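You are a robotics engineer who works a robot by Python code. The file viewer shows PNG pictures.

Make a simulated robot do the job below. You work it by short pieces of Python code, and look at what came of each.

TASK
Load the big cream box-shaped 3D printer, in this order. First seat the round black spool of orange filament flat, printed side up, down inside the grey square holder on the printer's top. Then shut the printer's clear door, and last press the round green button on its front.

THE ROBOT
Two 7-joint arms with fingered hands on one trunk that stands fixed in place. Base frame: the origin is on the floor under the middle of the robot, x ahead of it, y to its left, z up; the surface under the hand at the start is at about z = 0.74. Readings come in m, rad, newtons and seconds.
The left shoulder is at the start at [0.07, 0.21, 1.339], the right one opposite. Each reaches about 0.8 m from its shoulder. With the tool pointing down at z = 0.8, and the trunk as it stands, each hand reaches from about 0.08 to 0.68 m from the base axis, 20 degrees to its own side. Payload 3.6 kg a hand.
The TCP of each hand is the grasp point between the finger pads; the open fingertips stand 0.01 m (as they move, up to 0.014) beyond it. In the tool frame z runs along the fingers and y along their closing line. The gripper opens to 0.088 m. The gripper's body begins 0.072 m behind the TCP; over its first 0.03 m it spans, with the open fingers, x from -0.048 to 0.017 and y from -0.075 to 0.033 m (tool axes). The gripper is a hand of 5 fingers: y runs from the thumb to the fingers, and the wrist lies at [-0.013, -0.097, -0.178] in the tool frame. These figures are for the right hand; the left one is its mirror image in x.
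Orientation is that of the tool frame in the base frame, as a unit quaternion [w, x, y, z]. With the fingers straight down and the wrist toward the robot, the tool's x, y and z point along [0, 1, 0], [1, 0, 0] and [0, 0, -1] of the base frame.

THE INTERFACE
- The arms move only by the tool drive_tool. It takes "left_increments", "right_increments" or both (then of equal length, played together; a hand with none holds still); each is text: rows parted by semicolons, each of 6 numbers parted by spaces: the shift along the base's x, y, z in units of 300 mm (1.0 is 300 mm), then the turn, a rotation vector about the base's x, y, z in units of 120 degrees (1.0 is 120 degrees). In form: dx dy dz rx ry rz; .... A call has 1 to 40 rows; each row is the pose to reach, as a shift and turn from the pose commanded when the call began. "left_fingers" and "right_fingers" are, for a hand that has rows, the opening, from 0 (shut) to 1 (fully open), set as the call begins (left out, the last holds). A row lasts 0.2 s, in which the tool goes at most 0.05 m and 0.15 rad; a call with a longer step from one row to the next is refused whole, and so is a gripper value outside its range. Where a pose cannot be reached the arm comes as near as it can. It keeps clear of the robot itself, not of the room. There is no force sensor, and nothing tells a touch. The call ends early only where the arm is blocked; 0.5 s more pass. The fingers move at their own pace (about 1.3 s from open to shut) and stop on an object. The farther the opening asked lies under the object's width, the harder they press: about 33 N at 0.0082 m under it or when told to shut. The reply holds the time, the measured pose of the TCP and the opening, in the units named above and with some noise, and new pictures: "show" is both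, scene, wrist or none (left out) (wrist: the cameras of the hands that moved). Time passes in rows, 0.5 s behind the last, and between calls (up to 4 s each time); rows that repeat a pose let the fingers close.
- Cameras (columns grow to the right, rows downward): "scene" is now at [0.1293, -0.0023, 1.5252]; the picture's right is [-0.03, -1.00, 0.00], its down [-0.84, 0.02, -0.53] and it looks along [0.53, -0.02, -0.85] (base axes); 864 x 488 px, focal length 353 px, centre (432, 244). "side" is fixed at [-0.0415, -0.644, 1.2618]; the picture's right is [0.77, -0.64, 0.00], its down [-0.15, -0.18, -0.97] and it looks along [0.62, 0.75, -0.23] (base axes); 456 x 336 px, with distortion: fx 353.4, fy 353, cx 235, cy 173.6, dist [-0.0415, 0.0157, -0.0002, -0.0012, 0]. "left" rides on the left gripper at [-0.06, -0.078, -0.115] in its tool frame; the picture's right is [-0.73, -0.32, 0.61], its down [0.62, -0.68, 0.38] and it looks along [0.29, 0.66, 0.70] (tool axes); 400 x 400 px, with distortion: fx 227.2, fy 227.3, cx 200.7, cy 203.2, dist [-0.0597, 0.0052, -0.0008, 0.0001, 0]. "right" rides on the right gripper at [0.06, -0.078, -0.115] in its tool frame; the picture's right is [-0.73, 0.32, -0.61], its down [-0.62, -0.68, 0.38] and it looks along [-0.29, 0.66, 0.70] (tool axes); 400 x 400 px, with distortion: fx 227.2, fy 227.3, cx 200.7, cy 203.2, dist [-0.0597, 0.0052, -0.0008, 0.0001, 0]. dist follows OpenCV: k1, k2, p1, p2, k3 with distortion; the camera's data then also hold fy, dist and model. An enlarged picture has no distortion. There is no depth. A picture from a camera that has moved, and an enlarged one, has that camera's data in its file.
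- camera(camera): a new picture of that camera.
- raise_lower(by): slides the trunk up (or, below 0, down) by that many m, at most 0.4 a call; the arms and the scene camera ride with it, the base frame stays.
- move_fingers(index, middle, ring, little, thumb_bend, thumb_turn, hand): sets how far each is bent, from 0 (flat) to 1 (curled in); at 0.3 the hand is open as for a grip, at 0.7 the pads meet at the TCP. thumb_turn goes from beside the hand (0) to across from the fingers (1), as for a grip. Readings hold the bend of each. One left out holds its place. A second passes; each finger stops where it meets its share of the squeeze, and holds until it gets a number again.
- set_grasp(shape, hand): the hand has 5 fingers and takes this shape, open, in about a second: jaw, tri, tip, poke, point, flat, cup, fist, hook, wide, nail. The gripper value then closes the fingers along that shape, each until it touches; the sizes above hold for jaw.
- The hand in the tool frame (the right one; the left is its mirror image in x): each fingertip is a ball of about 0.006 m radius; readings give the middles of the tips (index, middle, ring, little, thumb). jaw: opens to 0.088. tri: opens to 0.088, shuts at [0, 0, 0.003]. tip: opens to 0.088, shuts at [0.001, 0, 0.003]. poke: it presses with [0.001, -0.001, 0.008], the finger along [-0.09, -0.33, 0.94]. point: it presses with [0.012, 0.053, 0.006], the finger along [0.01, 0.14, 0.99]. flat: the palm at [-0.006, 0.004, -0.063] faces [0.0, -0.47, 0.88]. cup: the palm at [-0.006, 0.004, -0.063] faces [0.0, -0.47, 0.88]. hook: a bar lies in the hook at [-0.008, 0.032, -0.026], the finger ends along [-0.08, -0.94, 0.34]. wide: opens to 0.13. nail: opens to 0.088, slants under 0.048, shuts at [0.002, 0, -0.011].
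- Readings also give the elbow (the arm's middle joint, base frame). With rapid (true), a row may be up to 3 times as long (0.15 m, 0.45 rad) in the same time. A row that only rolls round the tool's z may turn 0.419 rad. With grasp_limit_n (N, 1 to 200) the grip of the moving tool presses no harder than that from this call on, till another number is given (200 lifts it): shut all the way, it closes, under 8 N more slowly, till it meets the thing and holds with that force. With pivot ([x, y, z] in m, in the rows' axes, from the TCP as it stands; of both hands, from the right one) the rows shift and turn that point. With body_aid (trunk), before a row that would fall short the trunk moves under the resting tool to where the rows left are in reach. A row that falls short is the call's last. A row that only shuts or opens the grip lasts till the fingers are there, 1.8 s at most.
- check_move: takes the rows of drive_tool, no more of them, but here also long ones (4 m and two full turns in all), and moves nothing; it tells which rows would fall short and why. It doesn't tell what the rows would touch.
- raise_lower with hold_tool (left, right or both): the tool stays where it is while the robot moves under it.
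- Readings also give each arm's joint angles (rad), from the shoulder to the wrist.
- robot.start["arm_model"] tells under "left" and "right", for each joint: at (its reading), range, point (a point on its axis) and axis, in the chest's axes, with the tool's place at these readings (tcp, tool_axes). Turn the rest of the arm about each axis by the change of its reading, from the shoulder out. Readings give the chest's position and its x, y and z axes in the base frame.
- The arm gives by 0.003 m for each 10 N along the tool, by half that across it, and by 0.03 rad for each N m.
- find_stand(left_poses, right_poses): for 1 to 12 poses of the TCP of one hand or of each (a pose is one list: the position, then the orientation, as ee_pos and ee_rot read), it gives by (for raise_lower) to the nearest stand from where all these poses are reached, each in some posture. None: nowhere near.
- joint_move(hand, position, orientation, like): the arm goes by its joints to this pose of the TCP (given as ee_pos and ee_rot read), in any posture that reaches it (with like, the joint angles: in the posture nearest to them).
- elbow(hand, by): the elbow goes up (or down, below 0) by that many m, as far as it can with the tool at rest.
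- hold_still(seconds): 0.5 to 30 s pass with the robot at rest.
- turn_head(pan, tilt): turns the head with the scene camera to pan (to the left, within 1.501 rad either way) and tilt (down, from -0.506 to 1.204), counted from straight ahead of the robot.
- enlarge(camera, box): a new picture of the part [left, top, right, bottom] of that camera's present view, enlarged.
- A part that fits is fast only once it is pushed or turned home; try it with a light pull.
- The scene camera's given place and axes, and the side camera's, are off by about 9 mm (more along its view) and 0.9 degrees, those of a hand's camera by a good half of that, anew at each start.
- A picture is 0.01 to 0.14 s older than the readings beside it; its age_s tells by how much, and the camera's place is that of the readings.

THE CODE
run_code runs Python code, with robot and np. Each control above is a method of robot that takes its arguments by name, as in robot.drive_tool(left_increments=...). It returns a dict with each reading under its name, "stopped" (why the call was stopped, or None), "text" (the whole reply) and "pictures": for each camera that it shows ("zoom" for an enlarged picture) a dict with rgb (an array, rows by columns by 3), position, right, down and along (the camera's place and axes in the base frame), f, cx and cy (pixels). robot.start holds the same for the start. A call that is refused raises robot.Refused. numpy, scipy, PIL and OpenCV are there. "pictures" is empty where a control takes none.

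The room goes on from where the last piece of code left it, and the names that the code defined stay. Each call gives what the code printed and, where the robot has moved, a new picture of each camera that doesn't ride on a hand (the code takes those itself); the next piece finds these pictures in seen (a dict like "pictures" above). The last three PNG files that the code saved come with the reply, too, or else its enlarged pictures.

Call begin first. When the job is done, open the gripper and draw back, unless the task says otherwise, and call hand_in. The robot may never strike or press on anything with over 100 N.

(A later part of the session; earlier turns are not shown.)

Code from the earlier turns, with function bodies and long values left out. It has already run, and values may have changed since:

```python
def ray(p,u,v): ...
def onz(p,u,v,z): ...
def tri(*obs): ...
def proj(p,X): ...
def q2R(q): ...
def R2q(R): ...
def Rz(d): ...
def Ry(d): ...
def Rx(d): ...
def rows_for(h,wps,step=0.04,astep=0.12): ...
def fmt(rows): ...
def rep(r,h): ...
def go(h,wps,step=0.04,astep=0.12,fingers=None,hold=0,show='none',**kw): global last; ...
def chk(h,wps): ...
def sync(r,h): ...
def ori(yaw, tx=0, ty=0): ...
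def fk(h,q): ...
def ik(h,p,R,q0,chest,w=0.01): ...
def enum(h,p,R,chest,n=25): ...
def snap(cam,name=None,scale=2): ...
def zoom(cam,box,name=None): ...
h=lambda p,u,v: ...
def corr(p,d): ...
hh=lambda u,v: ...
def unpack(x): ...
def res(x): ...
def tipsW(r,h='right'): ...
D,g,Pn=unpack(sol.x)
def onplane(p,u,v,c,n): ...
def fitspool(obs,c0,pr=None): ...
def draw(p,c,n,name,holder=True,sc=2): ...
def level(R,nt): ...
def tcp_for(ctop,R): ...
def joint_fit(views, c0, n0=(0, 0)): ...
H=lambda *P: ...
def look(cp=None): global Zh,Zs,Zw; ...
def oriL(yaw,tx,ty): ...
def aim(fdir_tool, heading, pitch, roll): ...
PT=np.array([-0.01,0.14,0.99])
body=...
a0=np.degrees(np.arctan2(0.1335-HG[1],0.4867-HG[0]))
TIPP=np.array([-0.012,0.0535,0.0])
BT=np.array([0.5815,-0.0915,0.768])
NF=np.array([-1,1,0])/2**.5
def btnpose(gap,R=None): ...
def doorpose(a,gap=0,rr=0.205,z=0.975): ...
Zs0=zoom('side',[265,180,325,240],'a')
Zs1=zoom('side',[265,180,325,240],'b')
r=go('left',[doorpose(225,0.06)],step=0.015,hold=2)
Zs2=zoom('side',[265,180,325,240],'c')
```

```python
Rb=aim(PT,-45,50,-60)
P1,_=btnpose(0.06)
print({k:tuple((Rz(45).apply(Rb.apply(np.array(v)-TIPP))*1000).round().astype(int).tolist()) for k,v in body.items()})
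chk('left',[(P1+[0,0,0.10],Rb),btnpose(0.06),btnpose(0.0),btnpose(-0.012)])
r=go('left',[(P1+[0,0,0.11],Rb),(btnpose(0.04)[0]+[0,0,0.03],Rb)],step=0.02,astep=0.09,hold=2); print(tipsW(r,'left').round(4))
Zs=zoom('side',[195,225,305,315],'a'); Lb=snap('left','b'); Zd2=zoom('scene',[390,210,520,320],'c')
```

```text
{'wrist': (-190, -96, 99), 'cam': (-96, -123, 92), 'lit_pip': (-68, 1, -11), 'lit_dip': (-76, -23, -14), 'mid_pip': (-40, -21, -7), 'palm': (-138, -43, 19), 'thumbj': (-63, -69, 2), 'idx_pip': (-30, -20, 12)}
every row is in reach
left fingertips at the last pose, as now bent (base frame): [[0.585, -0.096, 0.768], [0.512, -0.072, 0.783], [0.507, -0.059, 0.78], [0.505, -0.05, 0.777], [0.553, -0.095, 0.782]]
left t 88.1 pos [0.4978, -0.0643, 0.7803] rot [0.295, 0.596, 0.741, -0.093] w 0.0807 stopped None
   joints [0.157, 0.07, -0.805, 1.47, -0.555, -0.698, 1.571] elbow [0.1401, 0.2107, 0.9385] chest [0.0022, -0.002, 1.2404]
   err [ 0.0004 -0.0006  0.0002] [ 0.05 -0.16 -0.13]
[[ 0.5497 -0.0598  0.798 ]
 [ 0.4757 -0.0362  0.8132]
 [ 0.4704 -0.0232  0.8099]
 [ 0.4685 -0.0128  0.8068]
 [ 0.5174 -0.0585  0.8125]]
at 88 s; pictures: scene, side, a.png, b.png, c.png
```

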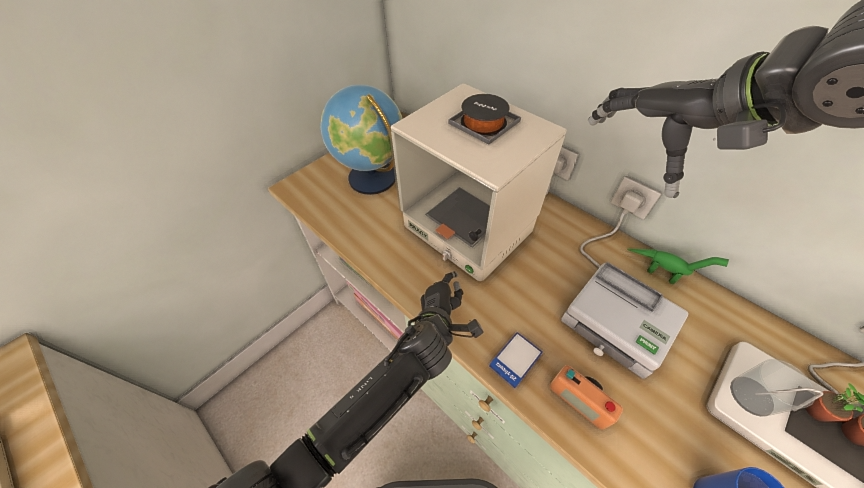

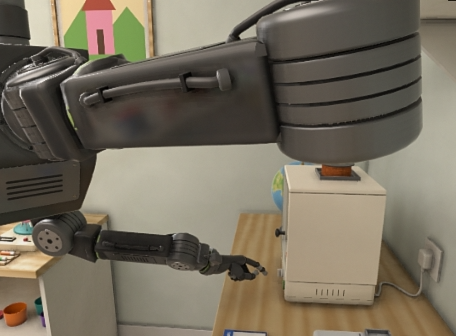

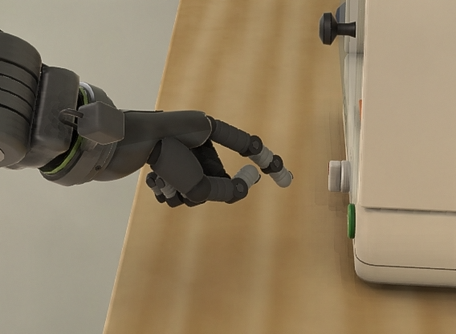

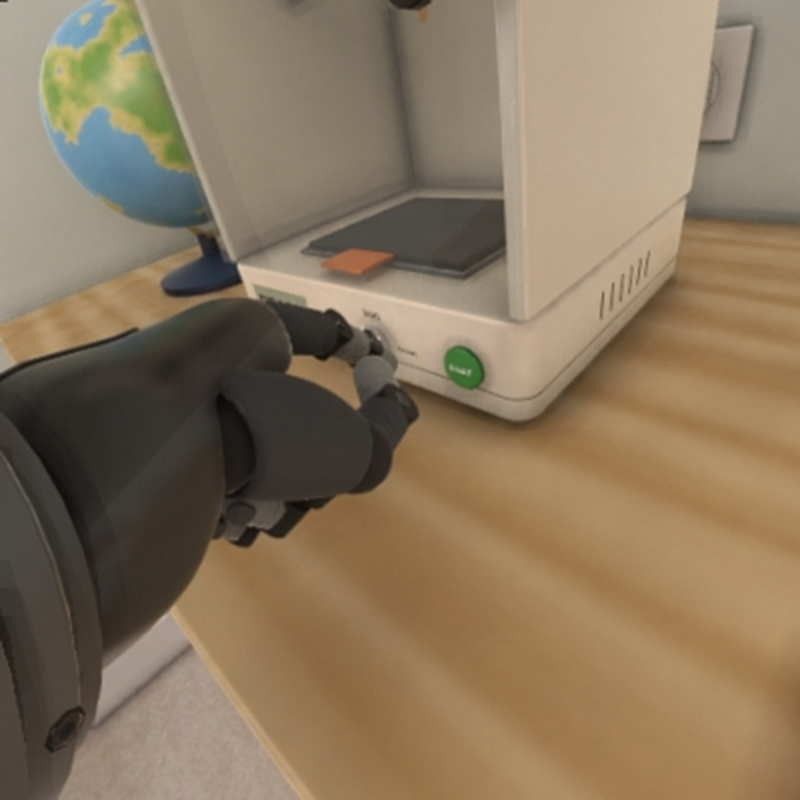

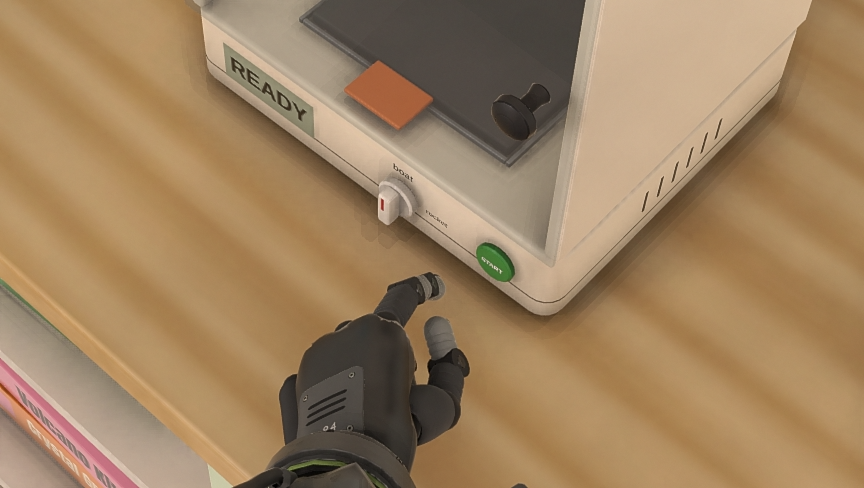

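```python
print('btn',tri((corr(Lb,D['left']),*hh(461,368)),(corr(Zd2,D['scene']),492,265),(corr(Zs,D['side']),349,222)))
r=go('left',[(btnpose(0.025)[0]+[0,0,0.001],Rb),(btnpose(0.010)[0]+[0,0,0.001],Rb)],step=0.008,hold=2); T=tipsW(r,'left'); print(T.round(4))
Zs=zoom('side',[235,260,305,315],'a'); Lb=zoom('left',[150,130,250,230],'b'); Zd2=zoom('scene',[430,240,500,300],'c')
for p,k in((Zs,'side'),(Lb,'left'),(Zd2,'scene')): q_=corr(p,D[k]); print(k,proj(q_,T[0]).round(),proj(q_,T[0]-NF*0.016).round(),proj(q_,BT).round())
```

```text
btn (array([ 0.5802, -0.0921,  0.7713]), [0.0037, 0.0021, 0.0027])
left t 89.9 pos [0.5184, -0.0845, 0.7522] rot [0.295, 0.596, 0.741, -0.093] w 0.0807 stopped None
   joints [0.237, -0.024, -0.813, 1.215, -0.67, -0.597, 1.707] elbow [0.1612, 0.1826, 0.9464] chest [0.0025, -0.0021, 1.2404]
   err [-0.0002  0.0004  0.0011] [ 0.05 -0.16 -0.13]
[[ 0.5703 -0.08    0.7699]
 [ 0.4963 -0.0564  0.7851]
 [ 0.491  -0.0434  0.7818]
 [ 0.4891 -0.033   0.7787]
 [ 0.538  -0.0787  0.7844]]
side [269. 144.] [307. 146.] [307. 151.]
left [163. 208.] [216. 172.] [219. 180.]
scene [426. 272.] [463. 236.] [464. 241.]
at 90 s; pictures: scene, side, a.png, b.png, c.png
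```

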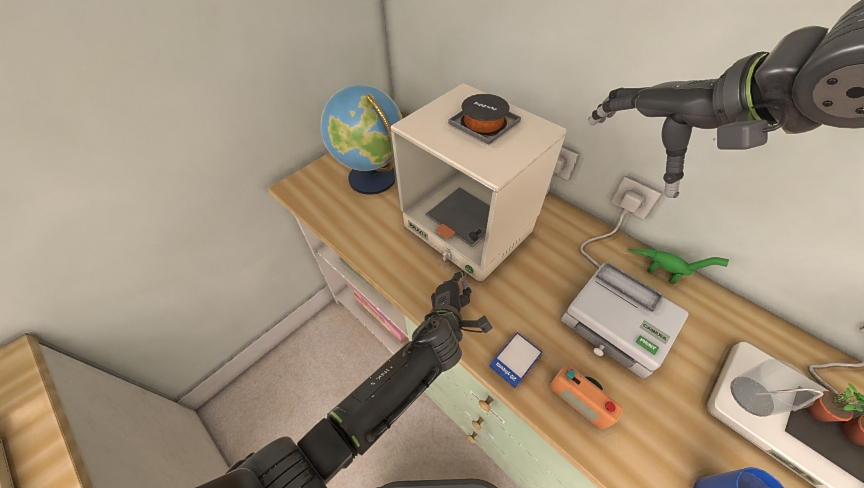

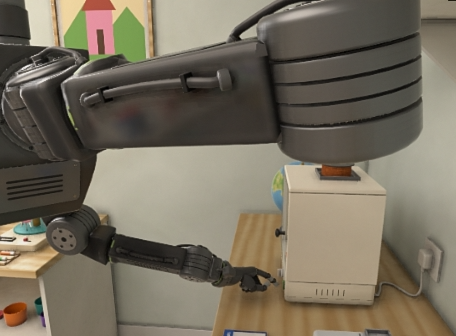

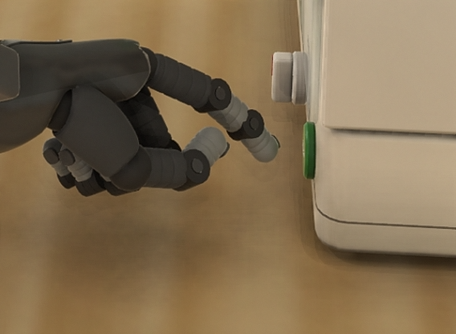

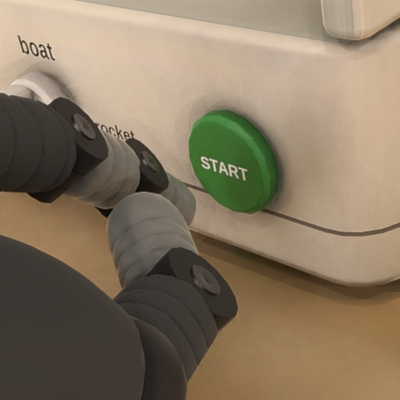

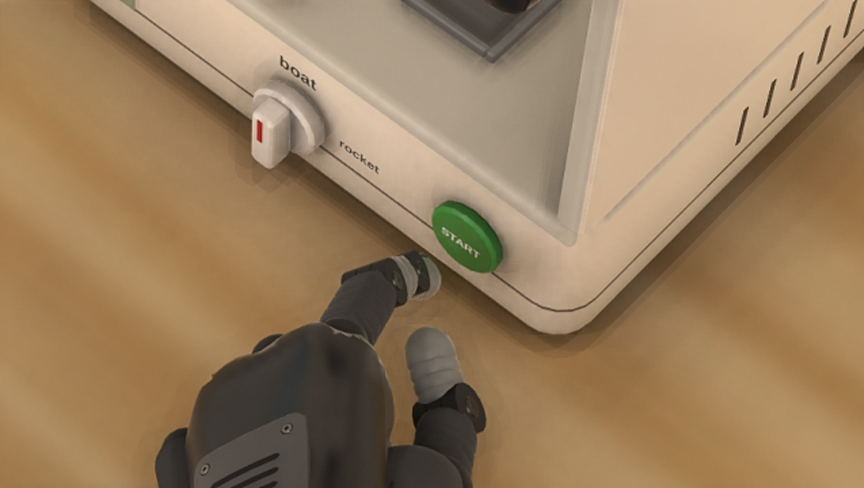

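```python
r=go('left',[(btnpose(-0.004)[0]+[0,0,0.0005],Rb)],step=0.003,hold=1); T=tipsW(r,'left'); print(T[0].round(4),((T[0]-BT)@NF).round(4),r['left_bend'])
Zs=zoom('side',[235,260,305,315],'a'); Zd2=zoom('scene',[395,205,515,300],'c')
```

```text
left t 91.4 pos [0.526, -0.0929, 0.7528] rot [0.296, 0.595, 0.742, -0.093] w 0.0807 stopped None
   joints [0.316, -0.023, -0.902, 1.147, -0.668, -0.623, 1.815] elbow [0.1837, 0.1788, 0.9543] chest [0.0038, -0.0009, 1.2403]
   err [-0.0025  0.0019  0.0022] [-0.04 -0.2   0.04]
[ 0.5762 -0.0879  0.7705] 0.0063 [0.3, 1.0, 1.0, 1.0, 0.98, 0.87]
at 92 s; pictures: scene, side, a.png, c.png
```

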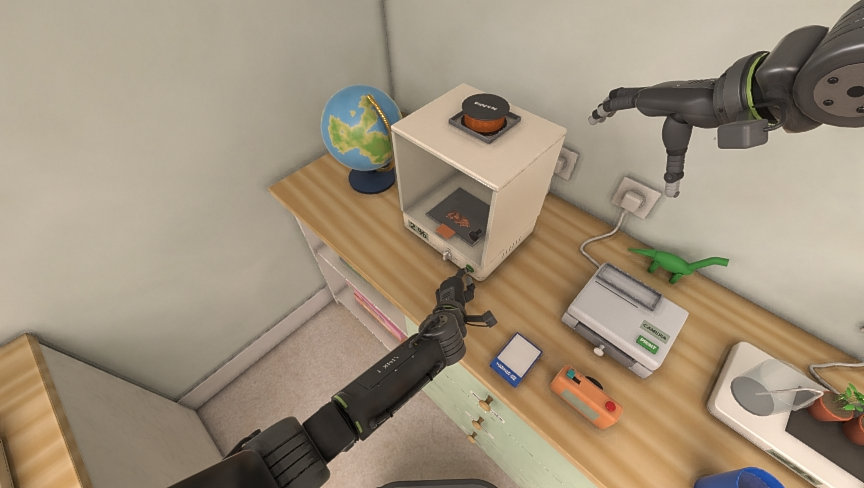

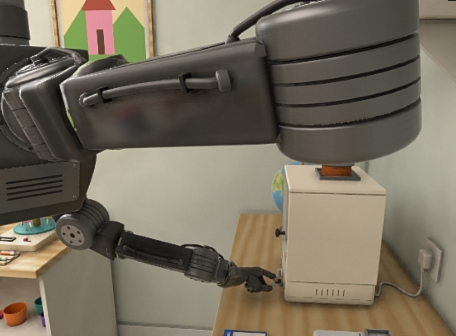

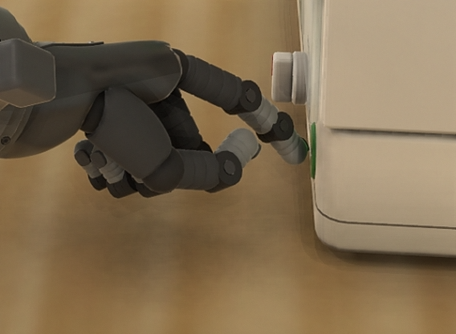

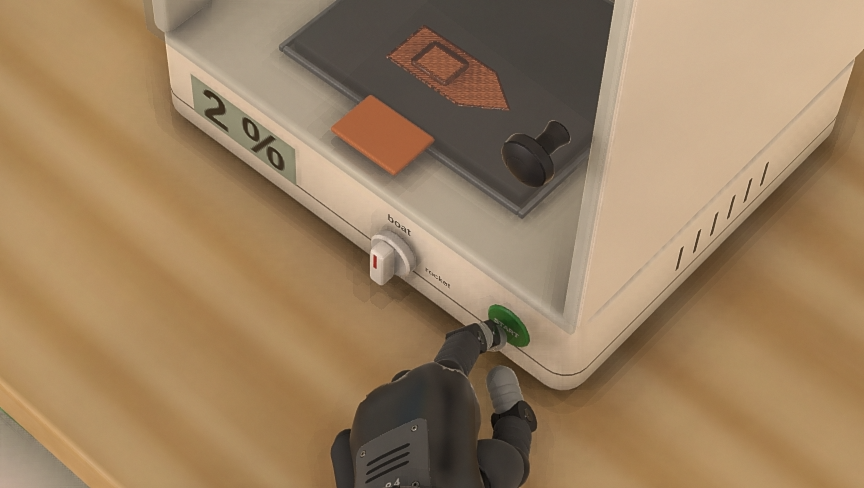

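```python
r=go('left',[(btnpose(0.04)[0]+[0,0,0.004],Rb),(btnpose(0.10)[0]+[0,0,0.08],Rb)],step=0.015)
Pe=np.array([0.38,0.10,0.98]); Re=aim(PT,-30,45,-40)
chk('left',[(Pe,Re)])
r=go('left',[(Pe,Re)],step=0.03,hold=1)
r=robot.set_grasp(shape='jaw',hand='left'); print(r['left_grip_width'],r['right_grip_width'])
r=robot.hold_still(seconds=2)
Zf=zoom('scene',[370,70,590,300],'a'); Zs=zoom('side',[260,150,400,315],'b'); Zh=zoom('scene',[435,75,540,150],'c')
```

```text
left t 94.1 pos [0.4544, -0.0218, 0.8299] rot [0.293, 0.596, 0.742, -0.093] w 0.0001 stopped None
   joints [0.122, 0.311, -0.906, 1.852, -0.452, -0.915, 1.597] elbow [0.1234, 0.2819, 0.9421] chest [0.0037, -0.0007, 1.2402]
   err [-0.0005 -0.0005 -0.0002] [ 0.2   0.05 -0.08]
left hand would fall short: row 3 (row 3: joint 4 at its end (1 is at the shoulder); short by 0.021 m and 0.017 rad; the last pose is in reach with the trunk moved by 0.05 m; with body_aid the robot looks for a place from which the rows are in reach)
left fingertips at the last pose, as now bent (base frame): [[0.426, 0.102, 1.009], [0.351, 0.124, 1.011], [0.347, 0.137, 1.009], [0.345, 0.147, 1.006], [0.392, 0.101, 1.016]]
!!! t: 96.7
left_ee_pos: [0.3879, 0.0886, 0.9627]
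left_ee_rot: [0.328, 0.617, 0.715, 0.008]
left_grip_width: 0.0001
left_shape: point
left_bend: [0.29, 1.0, 1.0, 1.0, 0.98, 0.87]
left_fingertips: [[-0.0117, 0.053, -0.0005], [0.0078, -0.006, -0.0476], [0.021, -0.0082, -0.053], [0.0315, -0.0078, -0.0562], [-0.0151, 0.0269, -0.0225]]
left_joint angles: [-0.049, 0.726, -0.813, 2.513, -0.503, -1.14, 1.517]
left_elbow: [0.0774, 0.3984, 0.9929]
left hand out of reach, approached as far as the arm can: row 7 (row 7: joint 4 at its end (1 is at the shoulder); short by 0.021 m and 0.017 rad)
right_ee_pos: [0.4804, -0.2507, 1.1598]
right_ee_rot: [0.034, 0.536, 0.842, 0.06]
right_grip_width: 0.1177
right_shape: wide
right_bend: [0.2, 0.2, 0.18, 0.08, 0.0, 1.0]
right_fingertips: [[0.0052, 0.0633, -0.0075], [-0.0104, 0.065, -0.0069], [-0.023, 0.0645, -0.0088], [-0.0376, 0.0607, -0.0277], [-0.0002, -0.0647, -0.0067]]
right_joint angles: [1.936, 1.356, -1.672, 2.164, 1.466, -1.012, 0.45]
right_elbow: [0.158, -0.5029, 1.2696]
left joints allow a turn about the tool's z of: [5.236, -0.698]
trunk travel left (down, up): [-0.775, 0.165]
chest position: [0.0018, -0.0008, 1.2386]
chest axes: [[1.0, 0.0, -0.0015], [0.0, 1.0, 0.0006], [0.0015, -0.0006, 1.0]]
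head pan, tilt: [-0.028, 0.901]
left t 96.7 pos [0.3879, 0.0886, 0.9627] rot [0.328, 0.617, 0.715, 0.008] w 0.0001 stopped None
   joints [-0.049, 0.726, -0.813, 2.513, -0.503, -1.14, 1.517] elbow [0.0774, 0.3984, 0.9929] chest [0.0018, -0.0008, 1.2386]
   err [ 0.0079 -0.0114 -0.0173] [-0.84  1.15 -0.11]
0.0801 0.1177
at 103 s; pictures: scene, side, a.png, b.png, c.png
```

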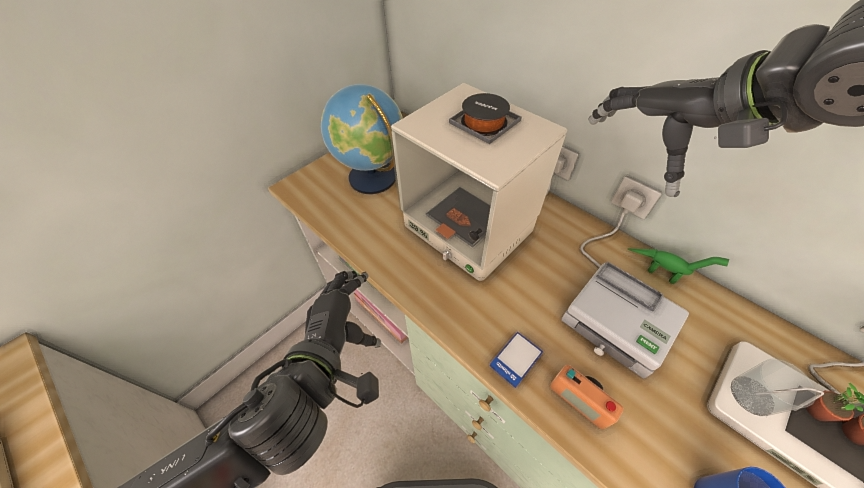

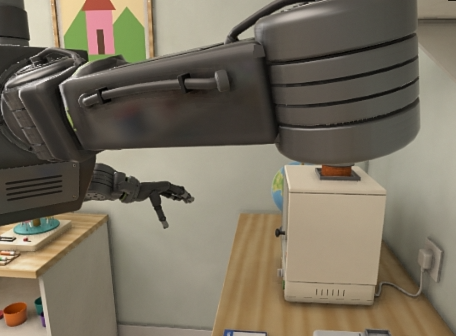

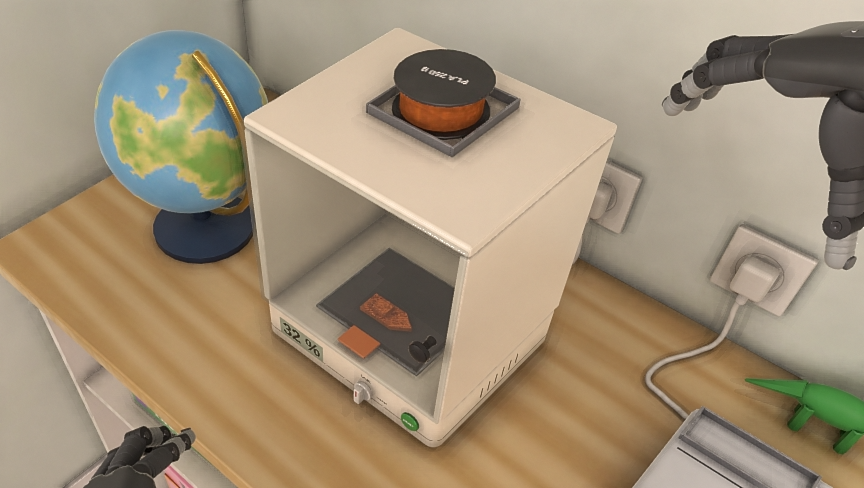

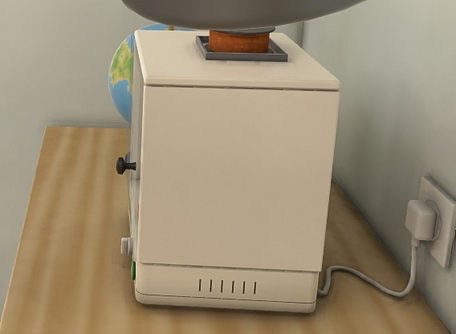

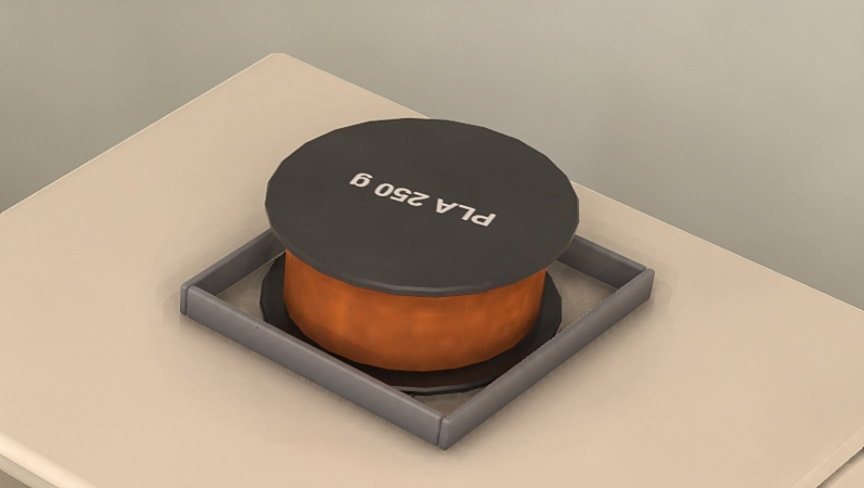

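Request:
hand_in()

```text
Handed in.
```

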